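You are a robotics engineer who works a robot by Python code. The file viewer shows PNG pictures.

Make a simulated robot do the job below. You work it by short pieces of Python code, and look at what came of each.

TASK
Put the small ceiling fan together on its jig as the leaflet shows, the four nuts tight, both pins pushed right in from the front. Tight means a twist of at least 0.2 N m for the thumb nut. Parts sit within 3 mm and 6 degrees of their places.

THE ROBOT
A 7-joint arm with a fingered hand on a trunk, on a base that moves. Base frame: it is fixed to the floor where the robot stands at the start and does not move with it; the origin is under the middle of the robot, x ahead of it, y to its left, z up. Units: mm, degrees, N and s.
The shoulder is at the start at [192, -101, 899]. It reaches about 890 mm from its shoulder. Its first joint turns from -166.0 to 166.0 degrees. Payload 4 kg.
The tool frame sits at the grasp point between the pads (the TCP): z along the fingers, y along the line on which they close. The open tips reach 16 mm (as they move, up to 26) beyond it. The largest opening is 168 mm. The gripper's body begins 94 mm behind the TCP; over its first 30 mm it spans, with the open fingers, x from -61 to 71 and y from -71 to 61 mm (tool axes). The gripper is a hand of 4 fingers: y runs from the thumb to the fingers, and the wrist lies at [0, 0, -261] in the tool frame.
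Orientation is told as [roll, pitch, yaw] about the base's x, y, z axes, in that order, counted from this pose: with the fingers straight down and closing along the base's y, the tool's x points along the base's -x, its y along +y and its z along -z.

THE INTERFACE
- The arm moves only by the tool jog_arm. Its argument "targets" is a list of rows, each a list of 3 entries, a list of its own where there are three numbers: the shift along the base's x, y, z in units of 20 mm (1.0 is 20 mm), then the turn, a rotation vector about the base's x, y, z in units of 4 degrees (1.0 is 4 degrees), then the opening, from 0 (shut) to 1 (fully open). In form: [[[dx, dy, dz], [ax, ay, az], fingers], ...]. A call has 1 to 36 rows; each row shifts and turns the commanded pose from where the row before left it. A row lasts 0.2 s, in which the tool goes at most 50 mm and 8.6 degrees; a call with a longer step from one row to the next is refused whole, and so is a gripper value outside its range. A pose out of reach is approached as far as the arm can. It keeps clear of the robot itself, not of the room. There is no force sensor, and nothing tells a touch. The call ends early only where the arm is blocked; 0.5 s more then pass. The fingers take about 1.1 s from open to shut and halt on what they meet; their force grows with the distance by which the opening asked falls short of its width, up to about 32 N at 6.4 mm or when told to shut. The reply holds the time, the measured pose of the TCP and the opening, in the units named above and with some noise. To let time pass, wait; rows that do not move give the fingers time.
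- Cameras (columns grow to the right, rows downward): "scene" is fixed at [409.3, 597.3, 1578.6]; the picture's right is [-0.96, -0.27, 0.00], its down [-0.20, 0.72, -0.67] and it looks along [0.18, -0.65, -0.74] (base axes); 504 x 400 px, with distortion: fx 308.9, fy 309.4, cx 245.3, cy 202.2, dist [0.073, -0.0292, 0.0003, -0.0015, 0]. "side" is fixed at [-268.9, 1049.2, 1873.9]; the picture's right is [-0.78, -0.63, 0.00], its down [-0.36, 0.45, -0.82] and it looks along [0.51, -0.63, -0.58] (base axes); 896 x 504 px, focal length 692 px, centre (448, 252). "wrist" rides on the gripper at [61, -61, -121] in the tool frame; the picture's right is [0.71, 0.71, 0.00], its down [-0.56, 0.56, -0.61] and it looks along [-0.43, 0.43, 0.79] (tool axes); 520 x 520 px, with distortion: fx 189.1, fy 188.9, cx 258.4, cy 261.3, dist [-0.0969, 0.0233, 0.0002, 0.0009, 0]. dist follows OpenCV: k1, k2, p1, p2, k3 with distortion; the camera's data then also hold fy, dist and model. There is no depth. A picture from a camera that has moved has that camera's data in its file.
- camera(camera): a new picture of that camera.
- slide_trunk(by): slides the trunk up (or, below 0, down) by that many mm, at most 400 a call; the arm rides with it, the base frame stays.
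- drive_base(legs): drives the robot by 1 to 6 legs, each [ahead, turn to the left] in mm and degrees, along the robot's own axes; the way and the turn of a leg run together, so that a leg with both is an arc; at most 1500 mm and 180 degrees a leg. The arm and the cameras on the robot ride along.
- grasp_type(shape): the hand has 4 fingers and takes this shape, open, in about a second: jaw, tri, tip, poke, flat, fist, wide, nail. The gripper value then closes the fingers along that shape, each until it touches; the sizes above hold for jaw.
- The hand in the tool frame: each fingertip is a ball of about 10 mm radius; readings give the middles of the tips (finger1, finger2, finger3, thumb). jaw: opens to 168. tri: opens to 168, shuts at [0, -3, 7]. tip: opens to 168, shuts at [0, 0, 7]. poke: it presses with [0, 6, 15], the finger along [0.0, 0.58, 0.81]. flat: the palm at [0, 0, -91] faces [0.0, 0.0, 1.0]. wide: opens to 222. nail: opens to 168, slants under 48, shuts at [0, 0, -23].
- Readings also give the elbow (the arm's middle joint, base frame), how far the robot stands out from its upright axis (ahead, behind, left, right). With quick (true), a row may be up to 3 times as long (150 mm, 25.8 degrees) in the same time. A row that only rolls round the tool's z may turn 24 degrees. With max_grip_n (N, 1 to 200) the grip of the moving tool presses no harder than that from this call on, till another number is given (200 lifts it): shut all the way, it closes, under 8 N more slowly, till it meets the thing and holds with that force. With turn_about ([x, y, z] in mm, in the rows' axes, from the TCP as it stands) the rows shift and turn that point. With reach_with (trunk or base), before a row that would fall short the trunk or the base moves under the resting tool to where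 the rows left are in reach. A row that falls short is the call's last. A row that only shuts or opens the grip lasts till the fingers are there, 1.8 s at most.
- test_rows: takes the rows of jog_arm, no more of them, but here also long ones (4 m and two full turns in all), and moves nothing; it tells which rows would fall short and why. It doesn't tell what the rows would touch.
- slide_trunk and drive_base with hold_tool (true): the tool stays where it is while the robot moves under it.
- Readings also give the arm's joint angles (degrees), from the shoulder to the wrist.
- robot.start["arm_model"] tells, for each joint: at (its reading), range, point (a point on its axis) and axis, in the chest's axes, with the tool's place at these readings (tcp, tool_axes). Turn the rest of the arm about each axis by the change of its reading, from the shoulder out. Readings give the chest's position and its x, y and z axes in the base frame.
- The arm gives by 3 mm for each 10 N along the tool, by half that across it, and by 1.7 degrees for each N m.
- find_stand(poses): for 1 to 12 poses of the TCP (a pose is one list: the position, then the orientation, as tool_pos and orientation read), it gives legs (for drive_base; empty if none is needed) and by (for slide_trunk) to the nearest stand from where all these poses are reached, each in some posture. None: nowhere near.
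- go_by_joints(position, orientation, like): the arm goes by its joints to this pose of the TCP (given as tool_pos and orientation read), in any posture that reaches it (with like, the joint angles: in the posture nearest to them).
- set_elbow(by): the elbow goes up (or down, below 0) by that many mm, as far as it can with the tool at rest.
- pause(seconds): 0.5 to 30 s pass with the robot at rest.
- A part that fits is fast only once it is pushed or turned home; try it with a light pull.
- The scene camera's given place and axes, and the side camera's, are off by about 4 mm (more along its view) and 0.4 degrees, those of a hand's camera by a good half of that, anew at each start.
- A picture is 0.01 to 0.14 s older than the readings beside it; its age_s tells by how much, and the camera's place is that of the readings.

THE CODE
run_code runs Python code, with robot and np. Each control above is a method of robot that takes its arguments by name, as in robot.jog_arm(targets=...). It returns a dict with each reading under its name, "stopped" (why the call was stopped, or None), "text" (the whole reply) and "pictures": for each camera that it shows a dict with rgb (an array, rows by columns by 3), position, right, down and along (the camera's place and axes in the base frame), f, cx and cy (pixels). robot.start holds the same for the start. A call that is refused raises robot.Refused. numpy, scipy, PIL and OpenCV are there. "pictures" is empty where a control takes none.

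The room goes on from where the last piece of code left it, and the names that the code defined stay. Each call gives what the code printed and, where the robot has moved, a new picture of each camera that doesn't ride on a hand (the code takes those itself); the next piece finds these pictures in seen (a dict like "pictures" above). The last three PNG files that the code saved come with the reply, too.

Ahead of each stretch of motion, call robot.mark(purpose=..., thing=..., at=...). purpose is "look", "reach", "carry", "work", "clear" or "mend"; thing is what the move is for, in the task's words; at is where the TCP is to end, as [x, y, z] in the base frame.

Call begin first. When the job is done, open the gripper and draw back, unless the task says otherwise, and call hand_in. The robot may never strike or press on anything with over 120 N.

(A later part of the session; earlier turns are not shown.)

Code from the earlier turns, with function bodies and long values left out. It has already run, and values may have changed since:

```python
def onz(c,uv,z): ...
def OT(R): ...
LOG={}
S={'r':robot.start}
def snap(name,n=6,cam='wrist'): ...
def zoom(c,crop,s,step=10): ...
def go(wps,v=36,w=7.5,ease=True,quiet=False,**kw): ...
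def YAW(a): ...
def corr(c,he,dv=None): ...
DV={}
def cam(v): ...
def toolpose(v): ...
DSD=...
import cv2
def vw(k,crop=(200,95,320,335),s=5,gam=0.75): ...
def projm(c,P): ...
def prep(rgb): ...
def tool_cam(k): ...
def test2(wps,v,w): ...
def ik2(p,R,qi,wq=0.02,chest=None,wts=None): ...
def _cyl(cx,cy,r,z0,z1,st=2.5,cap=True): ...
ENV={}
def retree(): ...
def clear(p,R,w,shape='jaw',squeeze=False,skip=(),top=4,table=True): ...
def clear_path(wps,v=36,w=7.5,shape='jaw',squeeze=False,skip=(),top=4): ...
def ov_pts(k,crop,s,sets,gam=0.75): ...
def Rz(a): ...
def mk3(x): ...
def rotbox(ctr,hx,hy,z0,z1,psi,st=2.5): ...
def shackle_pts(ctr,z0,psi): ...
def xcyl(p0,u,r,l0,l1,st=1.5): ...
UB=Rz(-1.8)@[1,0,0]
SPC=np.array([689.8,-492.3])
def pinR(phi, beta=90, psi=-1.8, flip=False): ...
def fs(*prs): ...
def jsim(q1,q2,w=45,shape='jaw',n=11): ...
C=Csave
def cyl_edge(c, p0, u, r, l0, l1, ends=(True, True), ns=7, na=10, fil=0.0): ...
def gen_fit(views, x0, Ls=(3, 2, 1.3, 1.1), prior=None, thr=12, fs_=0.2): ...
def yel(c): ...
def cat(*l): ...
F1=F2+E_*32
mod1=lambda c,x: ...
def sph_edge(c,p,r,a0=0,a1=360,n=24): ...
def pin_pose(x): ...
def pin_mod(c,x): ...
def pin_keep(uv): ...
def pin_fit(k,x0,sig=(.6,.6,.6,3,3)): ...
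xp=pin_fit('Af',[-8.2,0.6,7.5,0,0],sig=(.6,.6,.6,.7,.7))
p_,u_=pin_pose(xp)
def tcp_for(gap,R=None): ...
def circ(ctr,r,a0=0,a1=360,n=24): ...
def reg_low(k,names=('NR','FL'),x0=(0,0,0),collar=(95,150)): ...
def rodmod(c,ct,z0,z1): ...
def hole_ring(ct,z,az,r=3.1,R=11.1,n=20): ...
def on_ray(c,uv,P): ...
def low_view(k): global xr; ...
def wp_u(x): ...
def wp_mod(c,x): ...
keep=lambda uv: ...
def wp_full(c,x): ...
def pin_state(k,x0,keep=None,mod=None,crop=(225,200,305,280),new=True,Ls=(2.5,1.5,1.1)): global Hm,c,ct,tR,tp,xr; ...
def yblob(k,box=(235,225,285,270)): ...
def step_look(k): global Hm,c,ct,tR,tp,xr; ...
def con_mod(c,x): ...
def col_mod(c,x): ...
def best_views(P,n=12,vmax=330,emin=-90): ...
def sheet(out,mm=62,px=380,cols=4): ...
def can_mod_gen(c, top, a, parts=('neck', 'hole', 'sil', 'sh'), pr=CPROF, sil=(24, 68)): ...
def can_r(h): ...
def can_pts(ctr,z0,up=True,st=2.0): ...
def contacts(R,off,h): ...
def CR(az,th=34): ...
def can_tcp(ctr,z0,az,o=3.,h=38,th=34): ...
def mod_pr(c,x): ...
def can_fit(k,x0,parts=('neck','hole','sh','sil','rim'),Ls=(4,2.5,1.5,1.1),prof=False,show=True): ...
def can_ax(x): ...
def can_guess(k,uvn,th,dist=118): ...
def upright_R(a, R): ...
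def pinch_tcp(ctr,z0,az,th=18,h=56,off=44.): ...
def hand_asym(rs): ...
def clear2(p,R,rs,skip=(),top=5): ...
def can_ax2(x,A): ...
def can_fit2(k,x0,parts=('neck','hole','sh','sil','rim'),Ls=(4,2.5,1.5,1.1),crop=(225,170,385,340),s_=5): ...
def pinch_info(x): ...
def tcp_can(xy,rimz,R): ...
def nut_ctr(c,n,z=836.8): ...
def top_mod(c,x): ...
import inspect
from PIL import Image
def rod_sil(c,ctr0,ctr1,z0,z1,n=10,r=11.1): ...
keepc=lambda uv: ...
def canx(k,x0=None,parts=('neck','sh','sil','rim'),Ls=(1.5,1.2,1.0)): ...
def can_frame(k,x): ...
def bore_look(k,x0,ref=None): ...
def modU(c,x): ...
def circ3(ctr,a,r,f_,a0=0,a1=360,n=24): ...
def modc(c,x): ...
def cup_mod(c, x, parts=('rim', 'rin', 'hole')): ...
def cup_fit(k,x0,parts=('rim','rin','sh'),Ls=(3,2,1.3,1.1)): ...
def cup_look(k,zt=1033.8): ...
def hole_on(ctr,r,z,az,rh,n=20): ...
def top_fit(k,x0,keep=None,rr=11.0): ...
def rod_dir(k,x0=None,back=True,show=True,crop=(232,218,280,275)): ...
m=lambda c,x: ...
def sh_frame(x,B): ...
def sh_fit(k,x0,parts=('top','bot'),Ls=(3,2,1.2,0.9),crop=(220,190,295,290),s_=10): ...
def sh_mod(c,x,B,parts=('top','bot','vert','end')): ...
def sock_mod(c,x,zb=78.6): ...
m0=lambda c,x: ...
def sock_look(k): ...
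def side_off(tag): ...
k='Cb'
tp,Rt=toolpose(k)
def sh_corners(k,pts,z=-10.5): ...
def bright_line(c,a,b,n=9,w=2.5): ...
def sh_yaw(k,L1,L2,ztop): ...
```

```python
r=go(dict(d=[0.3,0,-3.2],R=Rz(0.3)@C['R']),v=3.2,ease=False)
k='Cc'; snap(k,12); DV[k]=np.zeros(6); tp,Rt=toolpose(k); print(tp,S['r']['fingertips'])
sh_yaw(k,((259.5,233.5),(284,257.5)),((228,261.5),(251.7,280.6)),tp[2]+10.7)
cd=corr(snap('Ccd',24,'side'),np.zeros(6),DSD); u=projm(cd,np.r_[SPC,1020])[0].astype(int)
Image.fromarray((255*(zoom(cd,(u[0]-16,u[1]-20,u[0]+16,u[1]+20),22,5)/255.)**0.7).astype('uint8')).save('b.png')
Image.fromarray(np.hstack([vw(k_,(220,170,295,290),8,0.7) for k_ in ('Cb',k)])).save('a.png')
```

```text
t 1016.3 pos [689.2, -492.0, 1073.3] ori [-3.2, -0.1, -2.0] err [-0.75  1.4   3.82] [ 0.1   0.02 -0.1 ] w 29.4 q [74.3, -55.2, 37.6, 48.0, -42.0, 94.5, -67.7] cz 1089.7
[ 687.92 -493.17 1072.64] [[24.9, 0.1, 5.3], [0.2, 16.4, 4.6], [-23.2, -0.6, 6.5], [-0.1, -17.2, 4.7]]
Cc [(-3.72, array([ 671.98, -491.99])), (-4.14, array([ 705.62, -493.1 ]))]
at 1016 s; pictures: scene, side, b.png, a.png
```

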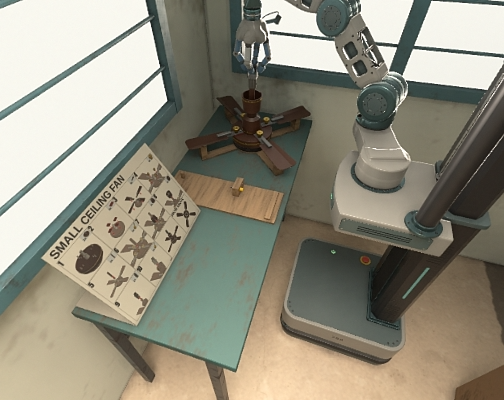

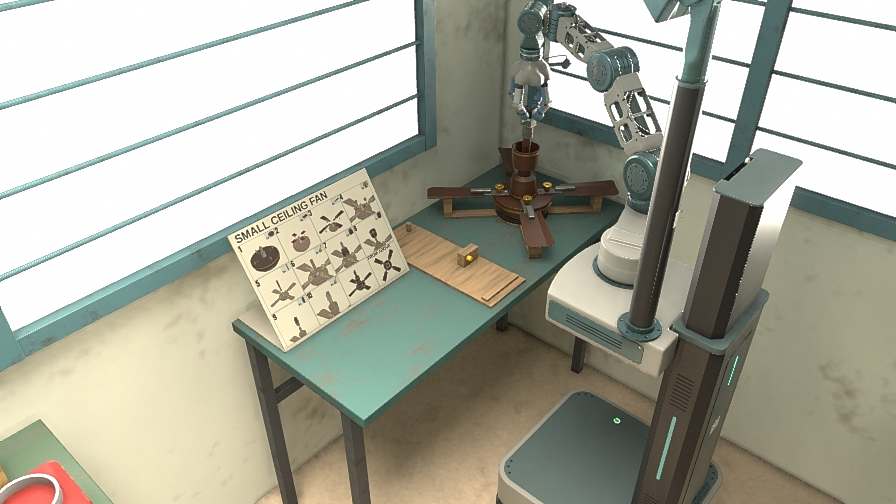

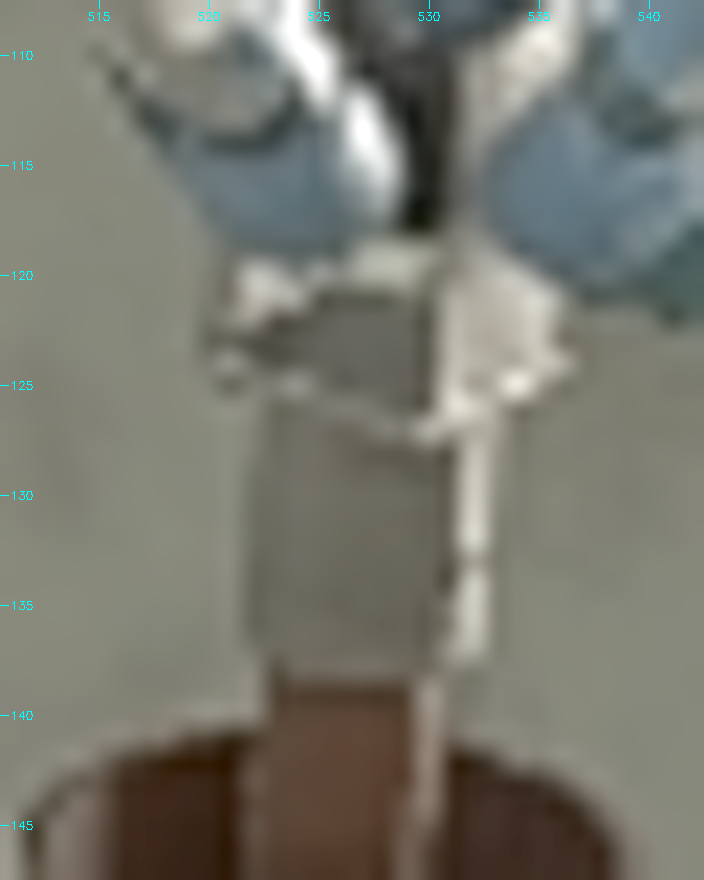

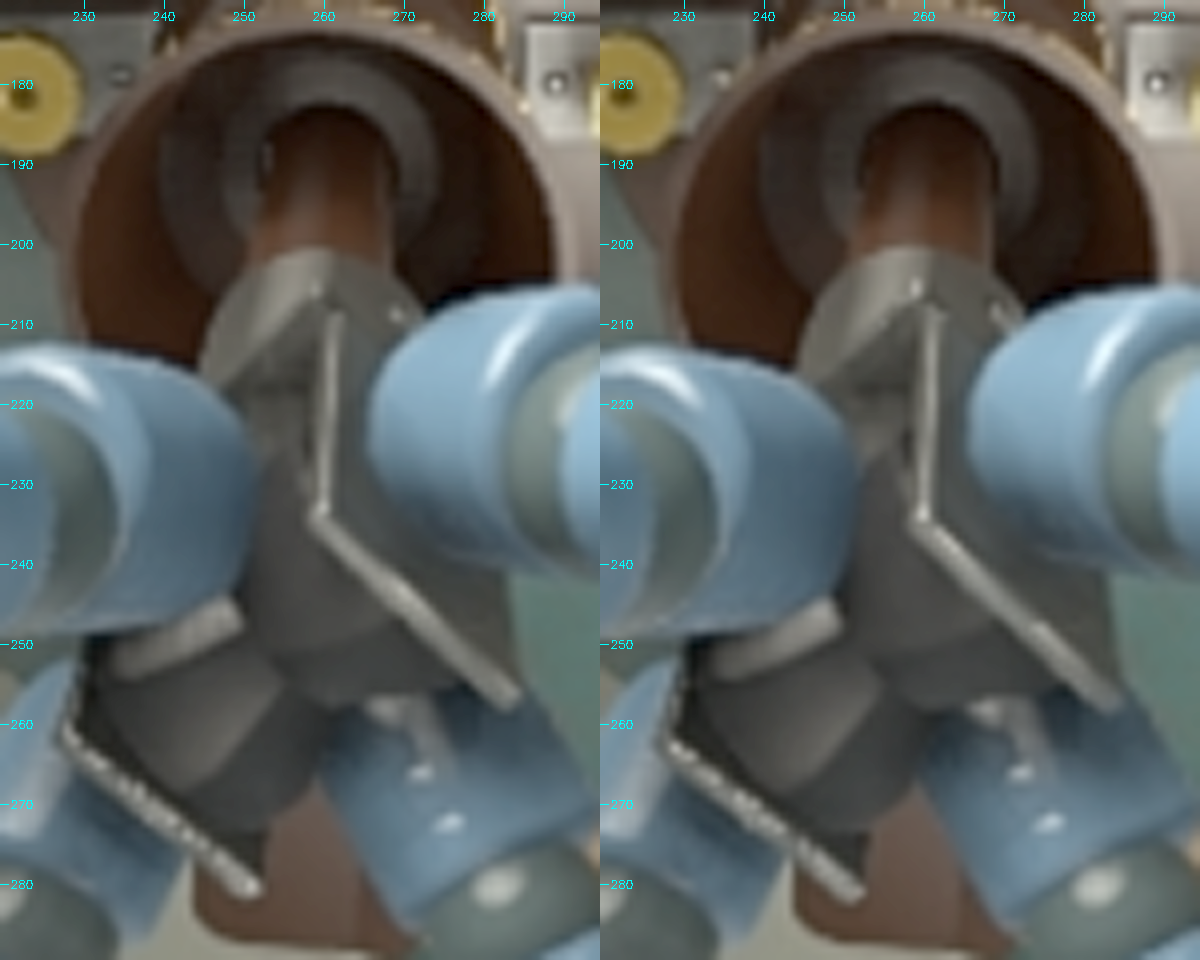

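```python
print(p_,u_,F1,UB,xp)
def shackle_pts2(ctr,z0,psi):
    return np.vstack([_cyl(ctr[0],ctr[1],15.5,z0,z0+36),rotbox(ctr,18.7,16.7,z0+36,z0+40,psi),rotbox(ctr,17.6,13,z0+40,z0+88,psi)])
ENV['shackle']=shackle_pts2(SPC,997.5,-2); retree()
HU=np.r_[SPC,1011.0]; U2=Rz(-2.0)@[1,0,0]
pinT=np.array([0,0,6.3])
for beta in (83,78):
  for phi in (-45,-32,-20,-10,0,10,20,32):
    R=pinR(phi,beta,-2.0)
    pI=HU-U2*(15.5+8.5)-R@pinT; pP=F1-UB*9.5-R@pinT
    print(beta,phi,'insert',clear(pI,R,9,'tip',True,skip=('rod',),top=3,table=False),'pick',clear(pP,R,17,'tip',False,skip=('pin1',),top=3))
```

```text
[-8.77  0.36  7.69] [-0.99  0.01  0.12] [ 646.01 -166.82  776.6 ] [ 1.   -0.03  0.  ] [-8.77  0.36  7.69  0.74 -0.06]
83 -45 insert [(-3.3, 'shackle', 'th'), (26.5, 'canU', 'f2'), (102.8, 'canL', 'f2')] pick [(-0.3, 'block', 'f2'), (7.6, 'table', 'f2'), (84.2, 'leafside', 'f3')]
83 -32 insert [(-2.6, 'shackle', 'th'), (30.3, 'canU', 'f2'), (104.0, 'canL', 'f2')] pick [(-0.2, 'block', 'th'), (9.4, 'table', 'f2'), (92.7, 'leafside', 'f3')]
83 -20 insert [(-1.8, 'shackle', 'th'), (31.8, 'canU', 'f2'), (105.7, 'canL', 'f2')] pick [(-0.2, 'block', 'th'), (11.9, 'table', 'f2'), (94.6, 'bladeNL', 'f1')]
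83 -10 insert [(-0.1, 'shackle', 'f3'), (33.1, 'canU', 'f2'), (107.7, 'canL', 'f2')] pick [(-0.2, 'block', 'th'), (14.5, 'table', 'f2'), (92.3, 'bladeNL', 'f1')]
83 0 insert [(0.5, 'shackle', 'f3'), (34.9, 'canU', 'th'), (110.0, 'canL', 'th')] pick [(-0.2, 'block', 'th'), (17.5, 'table', 'f2'), (76.5, 'bladeNL', 'cam')]
83 10 insert [(-0.1, 'shackle', 'f3'), (33.2, 'canU', 'th'), (107.7, 'canL', 'th')] pick [(-0.2, 'block', 'th'), (14.5, 'table', 'th'), (58.6, 'bladeNL', 'cam')]
83 20 insert [(-1.8, 'shackle', 'f2'), (31.8, 'canU', 'th'), (105.7, 'canL', 'th')] pick [(-0.2, 'block', 'th'), (11.9, 'table', 'th'), (39.2, 'bladeNL', 'cam')]
83 32 insert [(-2.6, 'shackle', 'f2'), (30.3, 'canU', 'th'), (104.0, 'canL', 'th')] pick [(-0.2, 'block', 'th'), (9.4, 'table', 'th'), (13.7, 'bladeNL', 'cam')]
78 -45 insert [(-2.5, 'shackle', 'th'), (26.3, 'canU', 'f2'), (102.9, 'canL', 'f2')] pick [(-0.4, 'block', 'f2'), (7.7, 'table', 'f2'), (81.3, 'leafside', 'f3')]
78 -32 insert [(-1.8, 'shackle', 'th'), (30.3, 'canU', 'f2'), (104.1, 'canL', 'f2')] pick [(-0.3, 'block', 'th'), (9.5, 'table', 'f2'), (89.8, 'leafside', 'f3')]
78 -20 insert [(-0.7, 'shackle', 'th'), (32.3, 'canU', 'f2'), (105.8, 'canL', 'f2')] pick [(-0.3, 'block', 'th'), (11.4, 'table', 'f1'), (94.1, 'bladeNL', 'f1')]
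78 -10 insert [(-2.4, 'shackle', 'f3'), (33.6, 'canU', 'f2'), (107.8, 'canL', 'f2')] pick [(-0.3, 'block', 'th'), (10.7, 'table', 'f1'), (85.2, 'bladeNL', 'cam')]
78 0 insert [(-1.6, 'shackle', 'f3'), (35.3, 'canU', 'th'), (110.1, 'canL', 'th')] pick [(-0.3, 'block', 'th'), (10.4, 'table', 'f1'), (67.4, 'bladeNL', 'cam')]
78 10 insert [(-2.4, 'shackle', 'f3'), (33.6, 'canU', 'th'), (107.8, 'canL', 'th')] pick [(-0.3, 'block', 'th'), (10.7, 'table', 'f1'), (49.4, 'bladeNL', 'cam')]
78 20 insert [(-0.7, 'shackle', 'f2'), (32.3, 'canU', 'th'), (105.8, 'canL', 'th')] pick [(-0.3, 'block', 'th'), (11.4, 'table', 'f1'), (30.9, 'bladeNL', 'cam')]
78 32 insert [(-1.8, 'shackle', 'f2'), (30.3, 'canU', 'th'), (104.1, 'canL', 'th')] pick [(-0.3, 'block', 'th'), (6.9, 'bladeNL', 'cam'), (9.5, 'table', 'th')]
at 1016 s; pictures: none, as the robot has not moved
```

```python
for beta in (83,78,75):
  for phi in (-55,-45,-38,-32,-26):
    R=pinR(phi,beta,-2.0); row=[]
    for d in (8.5,12,16,22,30,38,46,52):
        pI=HU-U2*(15.5+d)-R@pinT
        cl=min([clear(pI,R,9,'tip',sq,skip=('rod',),top=1,table=False)[0] for sq in (True,False)]); row.append('%5.1f %s'%(cl[0],cl[2]))
    pP=F1-UB*9.5-R@pinT; pk=clear(pP,R,17,'tip',False,skip=('pin1','block'),top=1)[0]
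    q,e=ik2(HU-U2*30-R@pinT,R,[45,-40,10,95,20,70,-110]); q2,e2=ik2(pP,R,[40,-80,20,115,30,35,-60])
    print(beta,phi,row,'pick',pk[0],pk[2],np.round(q),round(e,1),np.round(q2),round(e2,1))
```

```text
83 -55 [' -3.3 th', '  0.2 th', '  4.2 th', ' 10.2 th', ' 14.8 f3', '  8.7 f3', '  3.5 f3', '  0.1 f3'] pick -1.9 f2 [  37.  -58.   17.  125.   67.   29. -113.] 0.0 [  7. -69.  65.  99.  53.  51. -65.] 0.0
83 -45 [' -3.3 th', '  0.2 th', '  4.2 th', ' 10.2 th', ' 12.3 f3', '  5.9 f3', '  0.2 f3', ' -4.2 f3'] pick 7.6 f2 [  40.  -55.   10.  122.   59.   34. -118.] 0.0 [ 16. -75.  57. 105.  43.  47. -59.] 0.0
83 -38 [' -3.0 th', '  0.4 th', '  4.3 th', ' 10.3 th', ' 11.0 f3', '  4.3 f3', ' -2.1 f3', ' -6.0 f3'] pick 8.4 f2 [  42.  -53.    7.  120.   52.   38. -121.] 0.0 [ 22. -79.  51. 108.  37.  43. -57.] 0.0
83 -32 [' -2.6 th', '  0.7 th', '  4.6 th', ' 10.4 th', '  9.2 f3', '  3.9 f3', ' -2.8 f3', ' -6.9 f3'] pick 9.4 f2 [  44.  -51.    5.  117.   46.   42. -123.] 0.0 [ 26. -81.  47. 111.  32.  40. -56.] 0.0
83 -26 [' -2.6 th', '  0.9 th', '  4.8 th', '  7.4 f3', '  3.6 f3', '  0.6 f3', ' -3.7 f3', ' -7.1 f3'] pick 10.6 f2 [  47.  -48.    5.  114.   39.   46. -123.] 0.0 [ 31. -82.  43. 114.  27.  36. -55.] 0.0
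78 -55 [' -2.5 th', '  0.9 th', '  4.9 th', ' 10.7 th', ' 16.0 f3', ' 10.2 f3', '  4.9 f3', '  1.6 f3'] pick -2.3 f2 [  39.  -63.   13.  131.   65.   25. -110.] 0.0 [  9. -74.  65. 103.  53.  48. -61.] 0.0
78 -45 [' -2.5 th', '  1.0 th', '  4.9 th', ' 10.9 th', ' 13.3 f3', '  7.3 f3', '  1.7 f3', ' -2.3 f3'] pick 7.7 f2 [  42.  -59.    6.  128.   56.   29. -115.] 0.0 [ 18. -80.  56. 108.  44.  43. -56.] 0.0
78 -38 [' -2.3 th', '  1.1 th', '  5.1 th', ' 11.0 th', ' 12.0 f3', '  5.7 f3', ' -0.5 f3', ' -4.4 f3'] pick 8.5 f2 [  44.  -56.    3.  125.   49.   33. -118.] 0.0 [ 23. -83.  51. 112.  39.  39. -54.] 0.0
78 -32 [' -1.8 th', '  1.5 th', '  5.3 th', ' 11.2 th', '  9.2 f3', '  4.6 f3', ' -1.1 f3', ' -5.5 f3'] pick 9.5 f2 [  47.  -53.    1.  122.   42.   37. -119.] 0.0 [ 28. -85.  46. 115.  34.  35. -53.] 0.0
78 -26 [' -1.5 th', '  2.0 th', '  5.8 th', '  6.6 f3', '  4.9 f3', '  0.9 f3', ' -3.1 f3', ' -6.0 f3'] pick 10.7 f2 [  49.  -50.    1.  119.   35.   41. -120.] 0.0 [ 32. -86.  42. 117.  29.  31. -52.] 0.0
75 -55 [' -2.1 th', '  1.4 th', '  5.2 th', ' 10.9 th', ' 17.0 f3', ' 11.5 f3', '  6.2 f3', '  2.5 f3'] pick -2.6 f2 [  41.  -65.   12.  134.   64.   22. -108.] 0.0 [ 10. -77.  65. 104.  52.  46. -59.] 0.0
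75 -45 [' -2.1 th', '  1.4 th', '  5.4 th', ' 11.3 th', ' 14.0 f3', '  8.2 f3', '  2.8 f3', ' -1.0 f3'] pick 7.7 f2 [  43.  -61.    4.  131.   54.   26. -113.] 0.0 [ 18. -83.  56. 110.  45.  41. -54.] 0.0
75 -38 [' -1.8 th', '  1.6 th', '  5.5 th', ' 11.5 th', ' 12.7 f3', '  6.7 f3', '  0.9 f3', ' -2.8 f3'] pick 8.6 f2 [  46.  -57.    1.  128.   47.   30. -116.] 0.0 [ 24. -86.  50. 114.  39.  36. -52.] 0.0
75 -32 [' -1.3 th', '  1.9 th', '  5.8 th', ' 11.6 th', '  9.3 f3', '  5.2 f3', '  0.3 f3', ' -3.6 f3'] pick 7.5 f1 [  48.  -54.   -1.  125.   40.   34. -118.] 0.0 [ 28. -88.  46. 117.  35.  32. -51.] 0.0
75 -26 [' -0.8 th', '  2.5 th', '  6.2 th', '  7.0 f3', '  4.8 f3', '  1.2 f3', ' -2.4 f3', ' -5.0 f3'] pick 6.3 f1 [  50.  -51.   -2.  123.   33.   38. -118.] 0.0 [ 33. -89.  42. 119.  31.  28. -50.] 0.0
at 1016 s; pictures: none, as the robot has not moved
```

```python
for beta in (83,78):
  for phi in (-55,-62,-68,-74):
    R=pinR(phi,beta,-2.0); row=[]
    for d in (8.5,12,16,22,30,38,46,52,58):
        pI=HU-U2*(15.5+d)-R@pinT
        cl=min([clear(pI,R,9,'tip',sq,skip=('rod',),top=1,table=False)[0] for sq in (True,False)]); row.append('%5.1f %s %s'%(cl[0],cl[1][:4],cl[2]))
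    q,e=ik2(HU-U2*30-R@pinT,R,[37,-58,17,125,67,29,-113])
    print(beta,phi,row,np.round(q),round(e,1))
robot.mark(purpose='clear',thing='shackle',at=[690,-492.5,1112])
r=go([dict(d=[0,0.6,2.6],n=1),dict(g=60,n=2)],ease=False)
k='Cd'; snap(k,16); DV[k]=np.zeros(6); tp,Rt=toolpose(k); print(tp)
sh_yaw(k,((259.5,233.5),(284,257.5)),((228,261.5),(251.7,280.6)),1084)
Image.fromarray(vw(k,(215,180,300,295),9,0.7)).save('a.png')
```

```text
83 -55 [' -3.3 shac th', '  0.2 shac th', '  4.2 shac th', ' 10.2 shac th', ' 14.8 shac f3', '  8.7 shac f3', '  3.5 shac f3', '  0.1 shac f3', ' -0.5 shac f3'] [  37.  -58.   17.  125.   67.   29. -113.] 0.0
83 -62 [' -3.2 shac th', '  0.3 shac th', '  4.2 shac th', ' 10.2 shac th', ' 16.7 shac f3', ' 10.9 shac f3', '  6.1 shac f3', '  3.4 shac f3', '  2.4 shac f3'] [  35.  -59.   22.  127.   72.   27. -109.] 0.0
83 -68 [' -3.1 shac th', '  0.3 shac th', '  4.2 shac th', ' 10.0 shac th', ' 17.9 shac th', ' 13.1 shac f3', '  8.5 shac f3', '  6.2 shac f3', '  3.5 shac f3'] [  33.  -60.   28.  127.   76.   25. -105.] 0.0
83 -74 [' -3.2 shac th', '  0.3 shac th', '  4.2 shac th', ' 10.0 shac th', ' 15.2 canU f2', ' 15.5 shac f3', ' 11.0 shac f3', '  8.6 shac f3', '  3.9 shac f3'] [  33.  -61.   34.  127.   80.   24. -101.] 0.0
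78 -55 [' -2.5 shac th', '  0.9 shac th', '  4.9 shac th', ' 10.7 shac th', ' 16.0 shac f3', ' 10.2 shac f3', '  4.9 shac f3', '  1.6 shac f3', ' -0.6 shac f3'] [  39.  -62.   13.  131.   65.   25. -110.] 0.0
78 -62 [' -2.5 shac th', '  1.0 shac th', '  4.7 shac th', ' 10.5 shac th', ' 18.0 shac f3', ' 12.4 shac f3', '  7.5 shac f3', '  4.7 shac f3', '  2.7 shac f3'] [  37.  -63.   19.  132.   70.   22. -105.] 0.0
78 -68 [' -2.4 shac th', '  0.8 shac th', '  4.6 shac th', ' 10.4 shac th', ' 18.3 shac th', ' 14.6 shac f3', '  9.9 shac f3', '  7.2 shac f3', '  5.5 shac f3'] [  36.  -64.   25.  133.   74.   21. -101.] 0.0
78 -74 [' -2.4 shac th', '  0.7 shac th', '  4.5 shac th', ' 10.3 shac th', ' 16.0 canU f2', ' 17.0 shac f3', ' 12.5 shac f3', '  9.7 shac f3', '  7.4 shac f3'] [ 35. -65.  32. 133.  79.  20. -97.] 0.0
t 1018.0 pos [690.0, -491.7, 1072.2] ori [-3.2, 0.0, -2.0] err [0.05 1.1  0.12] [ 0.1   0.12 -0.1 ] w 60.1 q [73.9, -54.8, 37.5, 48.1, -41.8, 94.5, -68.0] cz 1089.7
[ 688.69 -491.85 1072.71]
Cd [(-2.87, array([ 672.02, -490.98])), (-3.54, array([ 705.99, -492.08]))]
at 1018 s; pictures: scene, side, a.png
```

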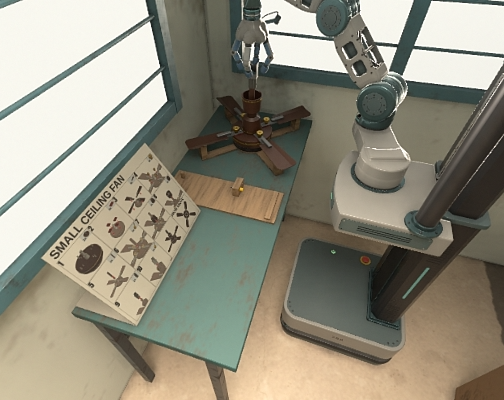

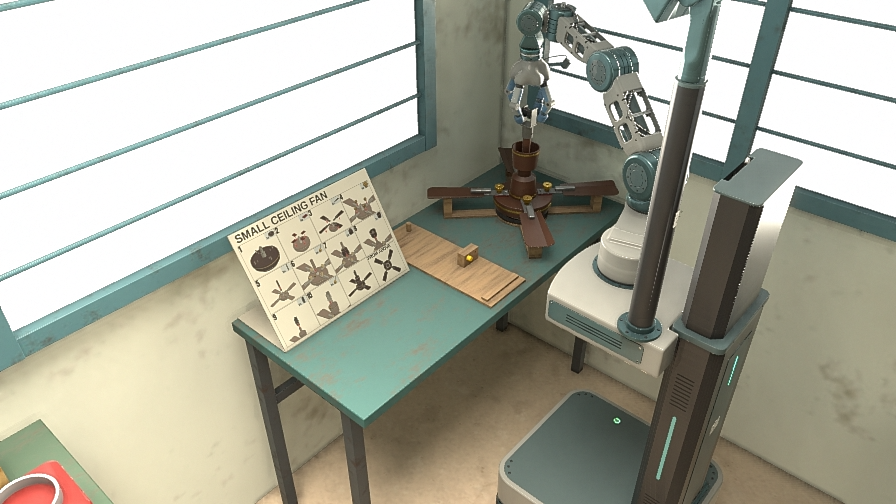

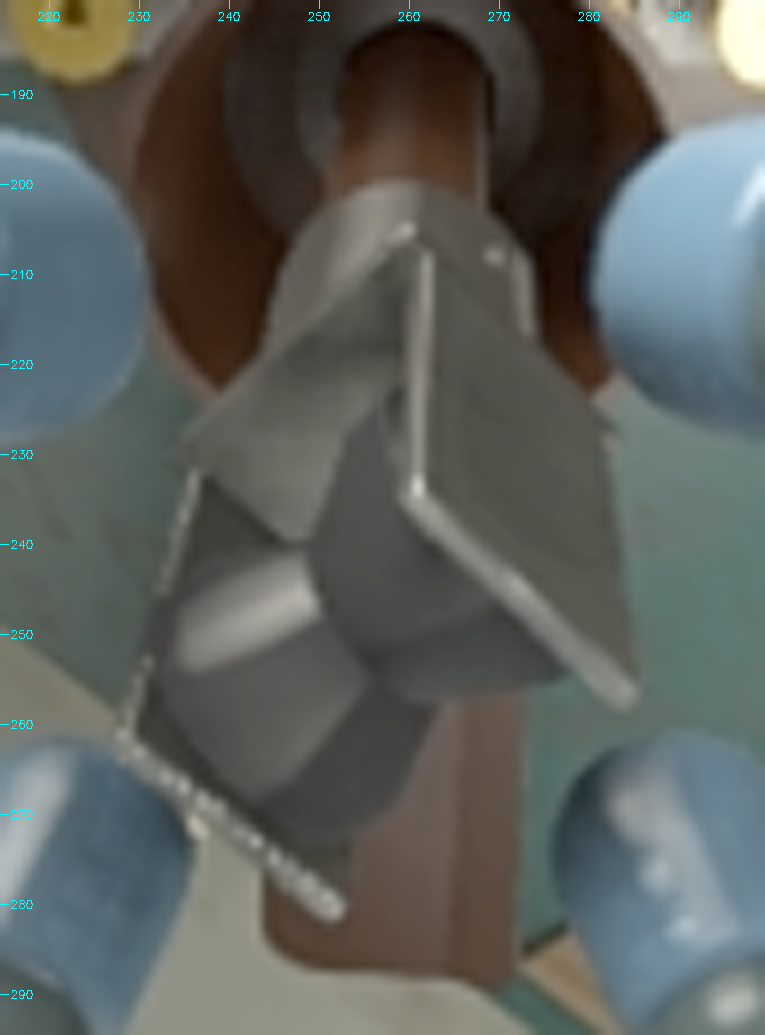

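```python
c=cam('Cd'); Q=np.array([onz(c,p,1083.5) for p in [(260.6,233.4),(284.6,257.3),(228.0,261.2),(252.3,281.0)]]); print(Q,Q.mean(0))
print('near ends',np.degrees(np.arctan2(*(Q[2]-Q[0])[[1,0]])),'far ends',np.degrees(np.arctan2(*(Q[3]-Q[1])[[1,0]])),'cheeks',[np.degrees(np.arctan2(*((Q[i+1]-Q[i])[[1,0]])))-90 for i in (0,2)])
a=onz(c,nut_ctr(c,'NL'),836.8); b=onz(c,nut_ctr(c,'NR'),836.8); d_=onz(c,nut_ctr(c,'FR'),836.8); print('rotor',np.degrees(np.arctan2(*(a-b)[[1,0]]))-90,np.degrees(np.arctan2(*(d_-b)[[1,0]])), (a[:2]+d_[:2])/2)
RP2=pinR(-32,78,-1.8); pPick=F1-UB*9.5-RP2@pinT; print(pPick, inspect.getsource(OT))
ap=-RP2[:,2]
pH=pPick+ap*38-UB*6
q2,e=ik2(pH,RP2,[28,-85,40,117,34,38,-53]); print(pH,q2,e)
# leave the shackle upward/leftward, then by joints
pL=np.array([690,-470,1112.]); 
wp=[dict(d=[0,0,34],g=70)]
q1,e1=ik2(C['p']+[0,0,36],C['R'],S['r']['joint angles']); print(q1,e1)
for l in jsim(q1,q2,40,'tip',15): print(l)
test2([dict(d=[0,0,36]),dict(p=[680,-400,1108]),dict(p=[640,-200,900],R=RP2),dict(p=pH)],36,7.5)
```

```text
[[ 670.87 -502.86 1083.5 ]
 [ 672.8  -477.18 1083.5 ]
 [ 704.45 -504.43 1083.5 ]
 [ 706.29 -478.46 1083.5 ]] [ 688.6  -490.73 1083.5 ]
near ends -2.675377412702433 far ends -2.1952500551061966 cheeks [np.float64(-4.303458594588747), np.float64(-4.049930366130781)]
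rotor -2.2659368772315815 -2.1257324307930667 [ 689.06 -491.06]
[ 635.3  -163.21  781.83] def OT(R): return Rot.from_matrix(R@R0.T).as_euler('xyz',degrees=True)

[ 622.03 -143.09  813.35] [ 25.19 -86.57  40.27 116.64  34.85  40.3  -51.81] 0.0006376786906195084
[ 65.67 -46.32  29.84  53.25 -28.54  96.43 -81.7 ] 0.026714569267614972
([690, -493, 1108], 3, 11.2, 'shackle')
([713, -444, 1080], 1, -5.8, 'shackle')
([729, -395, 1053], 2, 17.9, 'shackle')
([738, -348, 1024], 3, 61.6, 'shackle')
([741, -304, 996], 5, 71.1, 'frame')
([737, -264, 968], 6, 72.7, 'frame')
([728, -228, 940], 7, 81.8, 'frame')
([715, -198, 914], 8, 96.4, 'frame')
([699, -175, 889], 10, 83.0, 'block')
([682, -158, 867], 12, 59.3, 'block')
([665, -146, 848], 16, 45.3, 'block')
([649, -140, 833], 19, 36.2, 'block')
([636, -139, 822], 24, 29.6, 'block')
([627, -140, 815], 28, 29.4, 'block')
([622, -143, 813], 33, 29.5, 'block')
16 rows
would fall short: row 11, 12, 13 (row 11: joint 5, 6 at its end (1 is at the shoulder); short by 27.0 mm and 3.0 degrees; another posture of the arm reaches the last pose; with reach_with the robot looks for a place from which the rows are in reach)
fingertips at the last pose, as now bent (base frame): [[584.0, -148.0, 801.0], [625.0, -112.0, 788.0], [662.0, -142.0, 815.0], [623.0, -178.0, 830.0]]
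at 1018 s; pictures: scene, side
```

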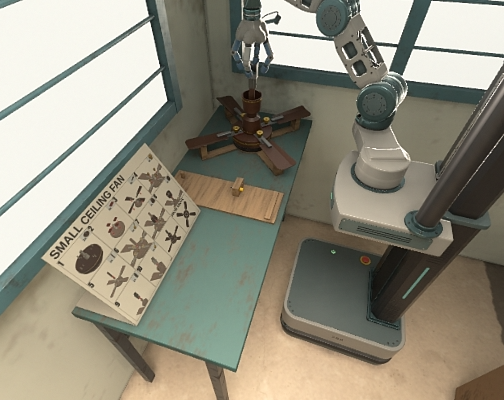

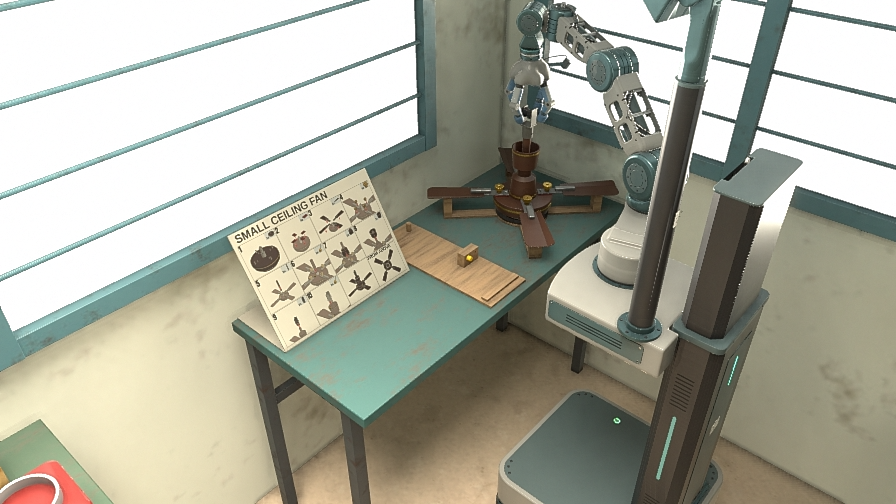

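```python
wp=[dict(d=[0,0,34],g=76,v=20),dict(p=[688,-450,1112],g=110),dict(p=[675,-370,1102],R=YAW(-2),g=168)]
print(clear_path(wp,30,7.5,top=3)); test2(wp,30,7.5)
W2=np.array([615,-118,872.])
q1,e1=ik2(np.array([675,-370,1102.]),YAW(-2),[70,-58,30,60,-35,94,-68]); q2,e=ik2(W2,RP2,[25,-86,35,117,34,44,-52]); print(q1,e1,q2,e)
for l in jsim(q1,q2,168,'tip',12): print(l)
```

```text
(7, [(2.4, 'shackle', 'th', 5), (33.9, 'rod', 'f2', 0), (89.7, 'canU', 'f2', 0)])
7 rows
every row is in reach
fingertips at the last pose, as now bent (base frame): [[635.0, -367.0, 1095.0], [677.0, -330.0, 1096.0], [714.0, -370.0, 1095.0], [674.0, -408.0, 1096.0]]
[ 63.81 -57.43  18.68  71.29 -31.4   90.03 -65.58] 0.024276589745871043 [ 21.25 -86.48  31.05 116.42  39.67  49.87 -56.06] 0.001913043744901097
([675, -370, 1102], 0, 8.3, 'shackle')
([687, -321, 1074], 2, 55.4, 'shackle')
([692, -275, 1046], 4, 97.9, 'shackle')
([691, -233, 1018], 5, 123.4, 'canU')
([685, -197, 989], 6, 124.8, 'frame')
([674, -168, 962], 7, 132.9, 'leafside')
([661, -145, 936], 9, 113.9, 'leafside')
([647, -130, 914], 13, 102.1, 'leafside')
([634, -120, 895], 17, 96.3, 'leafside')
([624, -117, 881], 22, 87.1, 'table')
([617, -117, 873], 27, 72.3, 'table')
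([615, -118, 872], 33, 64.7, 'table')
at 1018 s; pictures: scene, side
```

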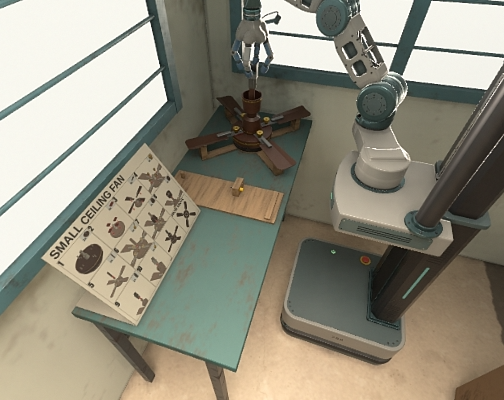

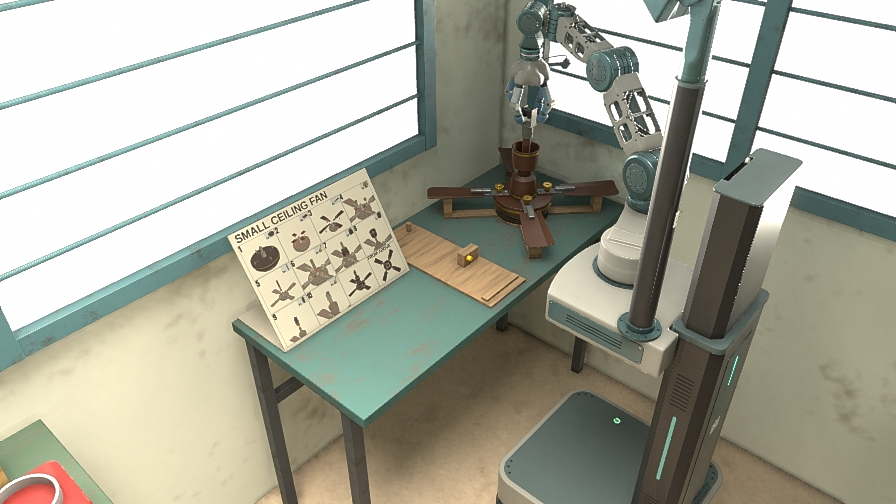

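```python
wp=[dict(d=[0,0,38],g=70,v=20),dict(p=[688,-460,1119],g=74),dict(p=[682,-395,1117],g=90),dict(p=[675,-345,1102],R=YAW(-2),g=168)]
cl=clear_path(wp,30,7.5,top=3); print(cl)
if cl[1][0][0]>8:
    r=go(wp,v=30)
    robot.mark(purpose='reach',thing='pin',at=pPick.tolist())
    r=robot.grasp_type(shape='tip'); S['r']=r; C['g']=1.0
    q1=np.array(r['joint angles']); print(q1); L=jsim(q1,q2,168,'tip',12); print(min(l[2] for l in L),L[:3])
    if min(l[2] for l in L)>20:
        r=robot.go_by_joints(position=W2.tolist(),orientation=OT(RP2).tolist(),like=[float(x) for x in q2]); S['r']=r; print(r['text'][:400])
        C['p']=W2.copy(); C['R']=RP2.copy()
        k='Ce'; snap(k,8); DV[k]=np.zeros(6); Image.fromarray(vw(k,(130,130,390,340),4,0.7)).save('a.png')
```

```text
(8, [(12.7, 'shackle', 'f1', 0), (33.6, 'rod', 'f2', 0), (89.8, 'canU', 'f2', 0)])
t 1020.1 pos [675.1, -343.3, 1100.6] ori [-0.2, -0.3, -2.2] err [ 0.1  1.7 -1.4] [-0.21 -0.29 -0.2 ] w 167.9 q [64.5, -61.8, 19.5, 70.2, -34.3, 90.2, -58.8] cz 1089.7
[ 64.4 -61.6  19.4  70.4 -34.3  90.1 -59. ]
33.4 [([676, -343, 1101], 0, 33.4, 'shackle'), ([685, -295, 1074], 2, 80.8, 'shackle'), ([688, -251, 1046], 4, 119.0, 'canU')]
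time_s: 1022.8
tool_pos: [614.3, -117.5, 872.2]
orientation: [-32.4, -10.0, 4.4]
grip_width: 167.9
shape: tip
fingertips: [[124.4, 0.0, -12.8], [-0.6, 93.6, 6.8], [-123.7, 0.0, -13.7], [0.0, -92.5, 6.5]]
joint angles: [20.2, -85.0, 30.8, 117.2, 38.9, 49.3, -55.4]
elbow: [442.3, -113.4, 1301.6]
trunk travel left (down, up): [-574.0, 16.0]
robot x, y, heading: [150.6, -192.0, -2.5]
stands out: [589.
at 1023 s; pictures: scene, side, a.png
```

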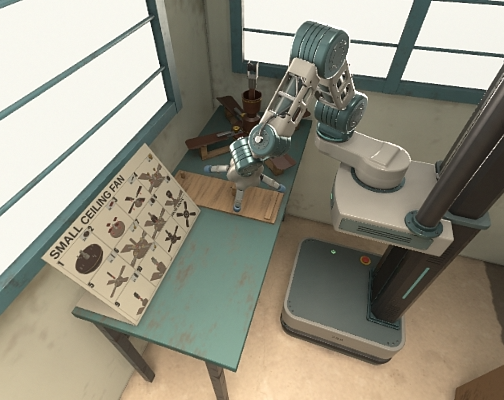

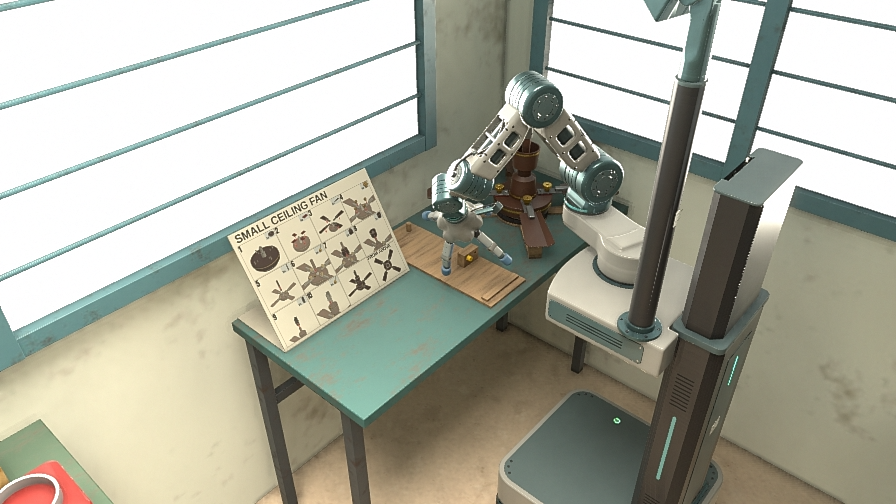

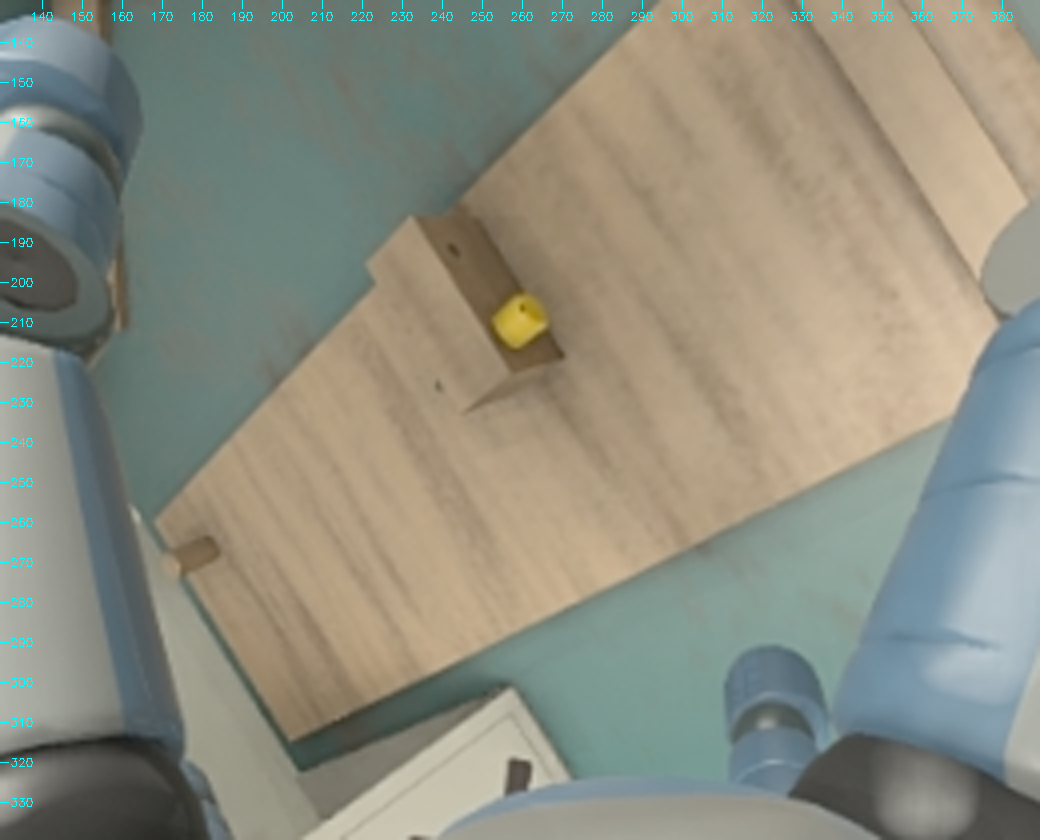

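```python
pPre=pPick+ap*18-UB*1.5
wp=[dict(p=W2+(pPre-W2)*0.45,g=60,n=4),dict(p=pPre,g=24,n=4)]
print(clear_path(wp,20,7.5,'tip',top=3))
r=go(wp,v=20)
k='Cf'; snap(k,12); DV[k]=np.zeros(6); print(toolpose(k)[0],S['r']['fingertips'])
def head_fit(k,x0,keep=None,u=UB,Ls=(2.5,1.5,1.1),sig=(2,2,1.0)):
    c=cam(k); m=lambda c,x: cyl_edge(c,np.array(x[:3]),u,6.5,-12,0,ends=(True,False),fil=1)
    x,s,sd=gen_fit([(c,prep(c['rgb']),m,keep)],x0,Ls=Ls,prior=(np.array(x0,float),np.array(sig))); print(k,x,s,sd); return x,m(c,x)[0]
xa,Pa=head_fit('Ce',F1); xb,Pb=head_fit('Cf',F1)
Image.fromarray(np.hstack([ov_pts('Ce',(235,180,285,230),14,[(Pa,(255,0,0))],0.7),ov_pts('Cf',(230,205,280,255),14,[(Pb,(255,0,0))],0.7)])).save('a.png')
Image.fromarray(vw(k,(190,160,330,300),7,0.7)).save('b.png')
```

```text
(9, [(10.7, 'block', 'f2', 8), (11.3, 'pin1', 'f2', 8), (22.6, 'table', 'f2', 8)])
t 1025.0 pos [630.9, -155.9, 797.3] ori [-32.5, -9.9, 4.4] err [ 0.54 -2.18  0.54] [ 0.05  0.26 -0.21] w 26.4 q [23.6, -82.2, 42.8, 117.6, 33.7, 36.1, -51.8] cz 1091.9
[ 628.48 -155.55  797.33] [[124.4, 0.0, -12.8], [-0.8, 23.6, 7.4], [-123.7, 0.0, -13.7], [0.0, -21.5, 6.8]]
Ce [ 646.3  -165.23  776.32] 0.12 [0.42 0.23 0.87]
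Cf [ 644.31 -165.76  776.93] 0.1 [0.39 0.1  0.65]
at 1025 s; pictures: scene, side, a.png, b.png
```

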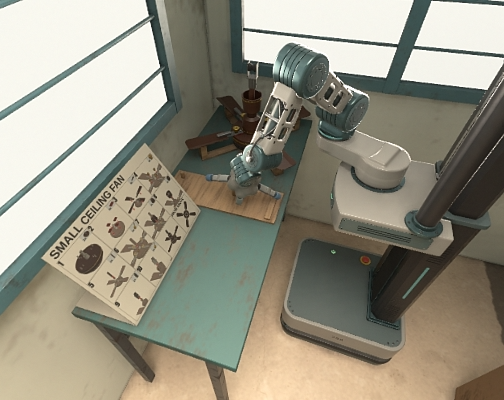

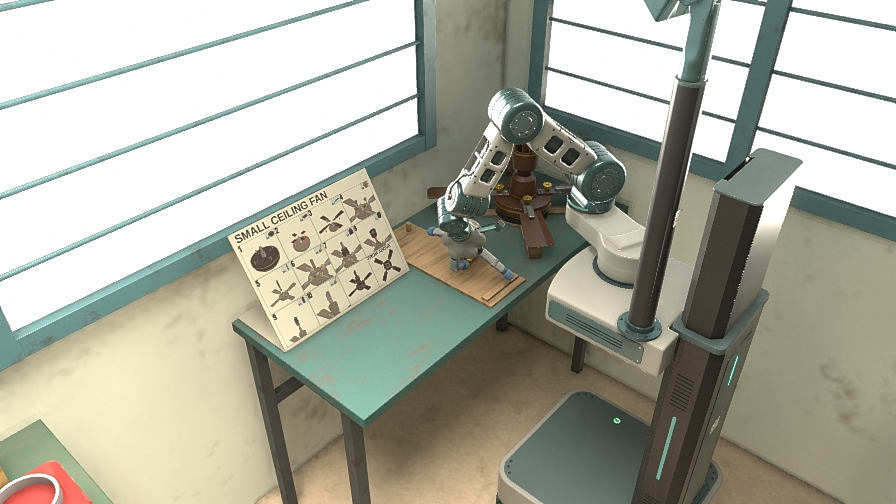

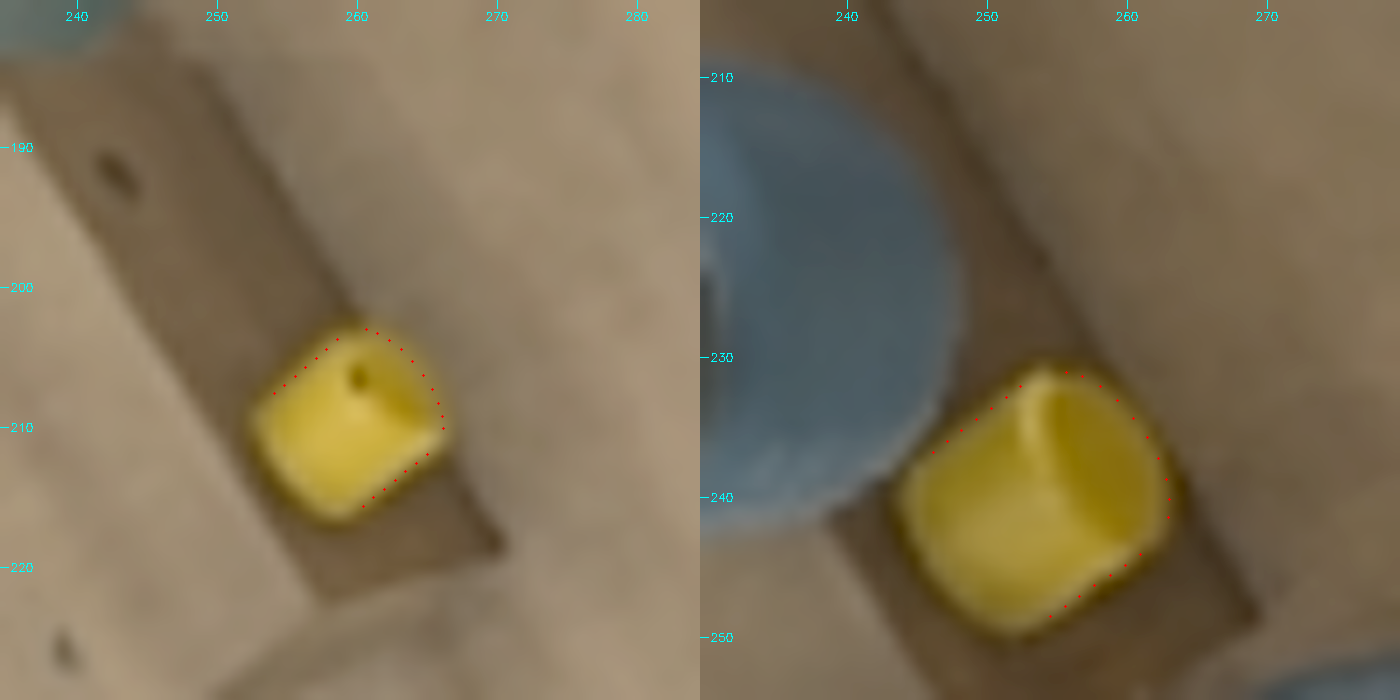

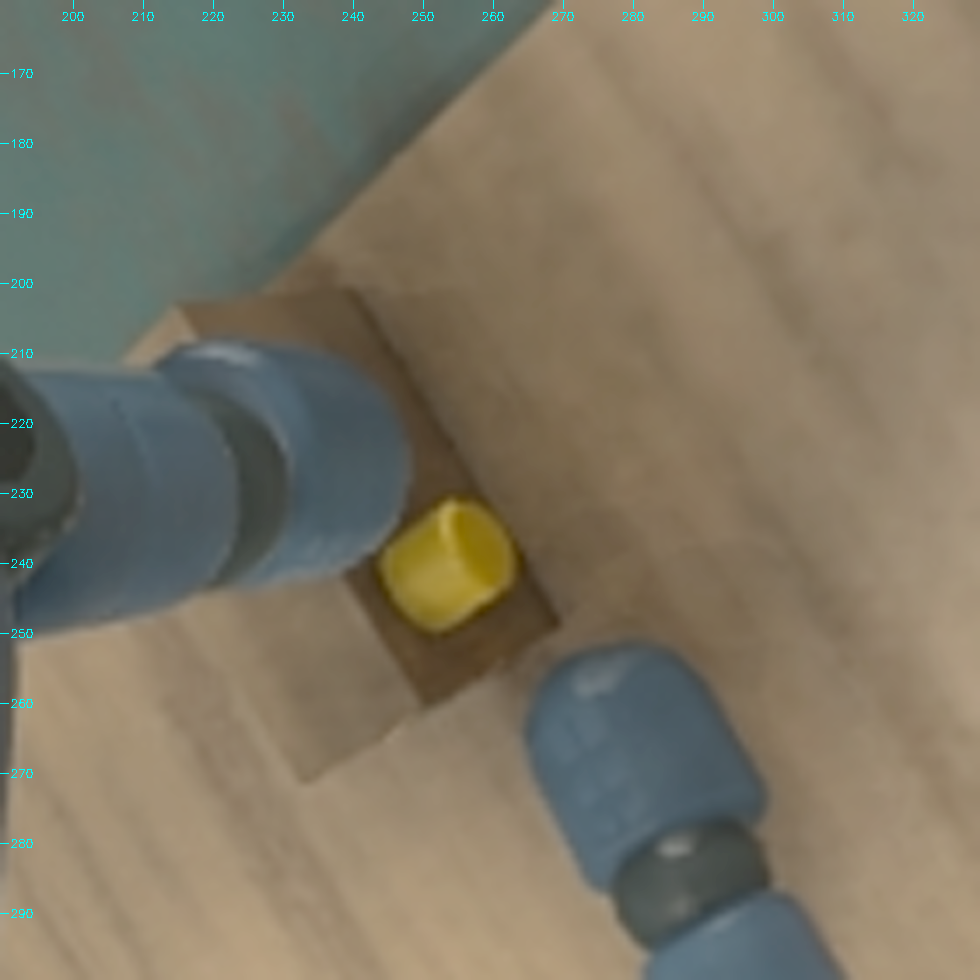

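```python
tp,Rt=toolpose('Cf'); tgt=xb-UB*9.3-RP2@np.array([0,0.4,6.5]); d=tgt-tp; print(d)
r=go([dict(d=d*0.6-UB*0.8,g=20,n=2),dict(d=d*0.4+UB*0.8,g=19,n=2)],v=8,ease=False)
k='Cg'; snap(k,12); DV[k]=np.zeros(6); tp,Rt=toolpose(k); print(tp,S['r']['fingertips'])
def fkeep(k,extra=1.0):
    c=tool_cam(k); ft=np.array(LOG[k]['read']['fingertips'])[3]; q=projm(c,ft)[0]; R_=189*10.2/((ft-c['position'])@c['along'])+extra
    return lambda uv:(np.linalg.norm(uv-q,axis=1)>R_).astype(float)
xg,Pg=head_fit(k,xb+np.array([1,0,0]),fkeep(k),sig=(2,2,.6)); print('in tool',Rt.T@(xg-tp),'pinch point on axis',Rt.T@(xg-UB*9.3-tp))
Image.fromarray(ov_pts(k,(225,215,295,285),14,[(Pg,(255,0,0))],0.7)).save('a.png')
```

```text
[  5.28  -6.86 -14.8 ]
t 1026.4 pos [636.7, -160.8, 781.8] ori [-32.5, -9.9, 4.4] err [ 1.06 -0.22 -0.16] [ 0.05  0.26 -0.21] w 21.3 q [23.8, -80.9, 45.7, 116.6, 33.3, 33.7, -52.0] cz 1091.9
[ 635.03 -161.44  782.19] [[120.3, 0.4, -8.7], [0.2, 13.4, 3.3], [-121.0, 0.1, -10.0], [-0.6, -13.9, 3.7]]
Cg [ 644.67 -166.03  776.8 ] 0.19 [0.46 0.11 0.75]
in tool [-8.17 -0.78  8.7 ] pinch point on axis [ 0.93 -0.79  6.8 ]
at 1026 s; pictures: scene, side, a.png
```

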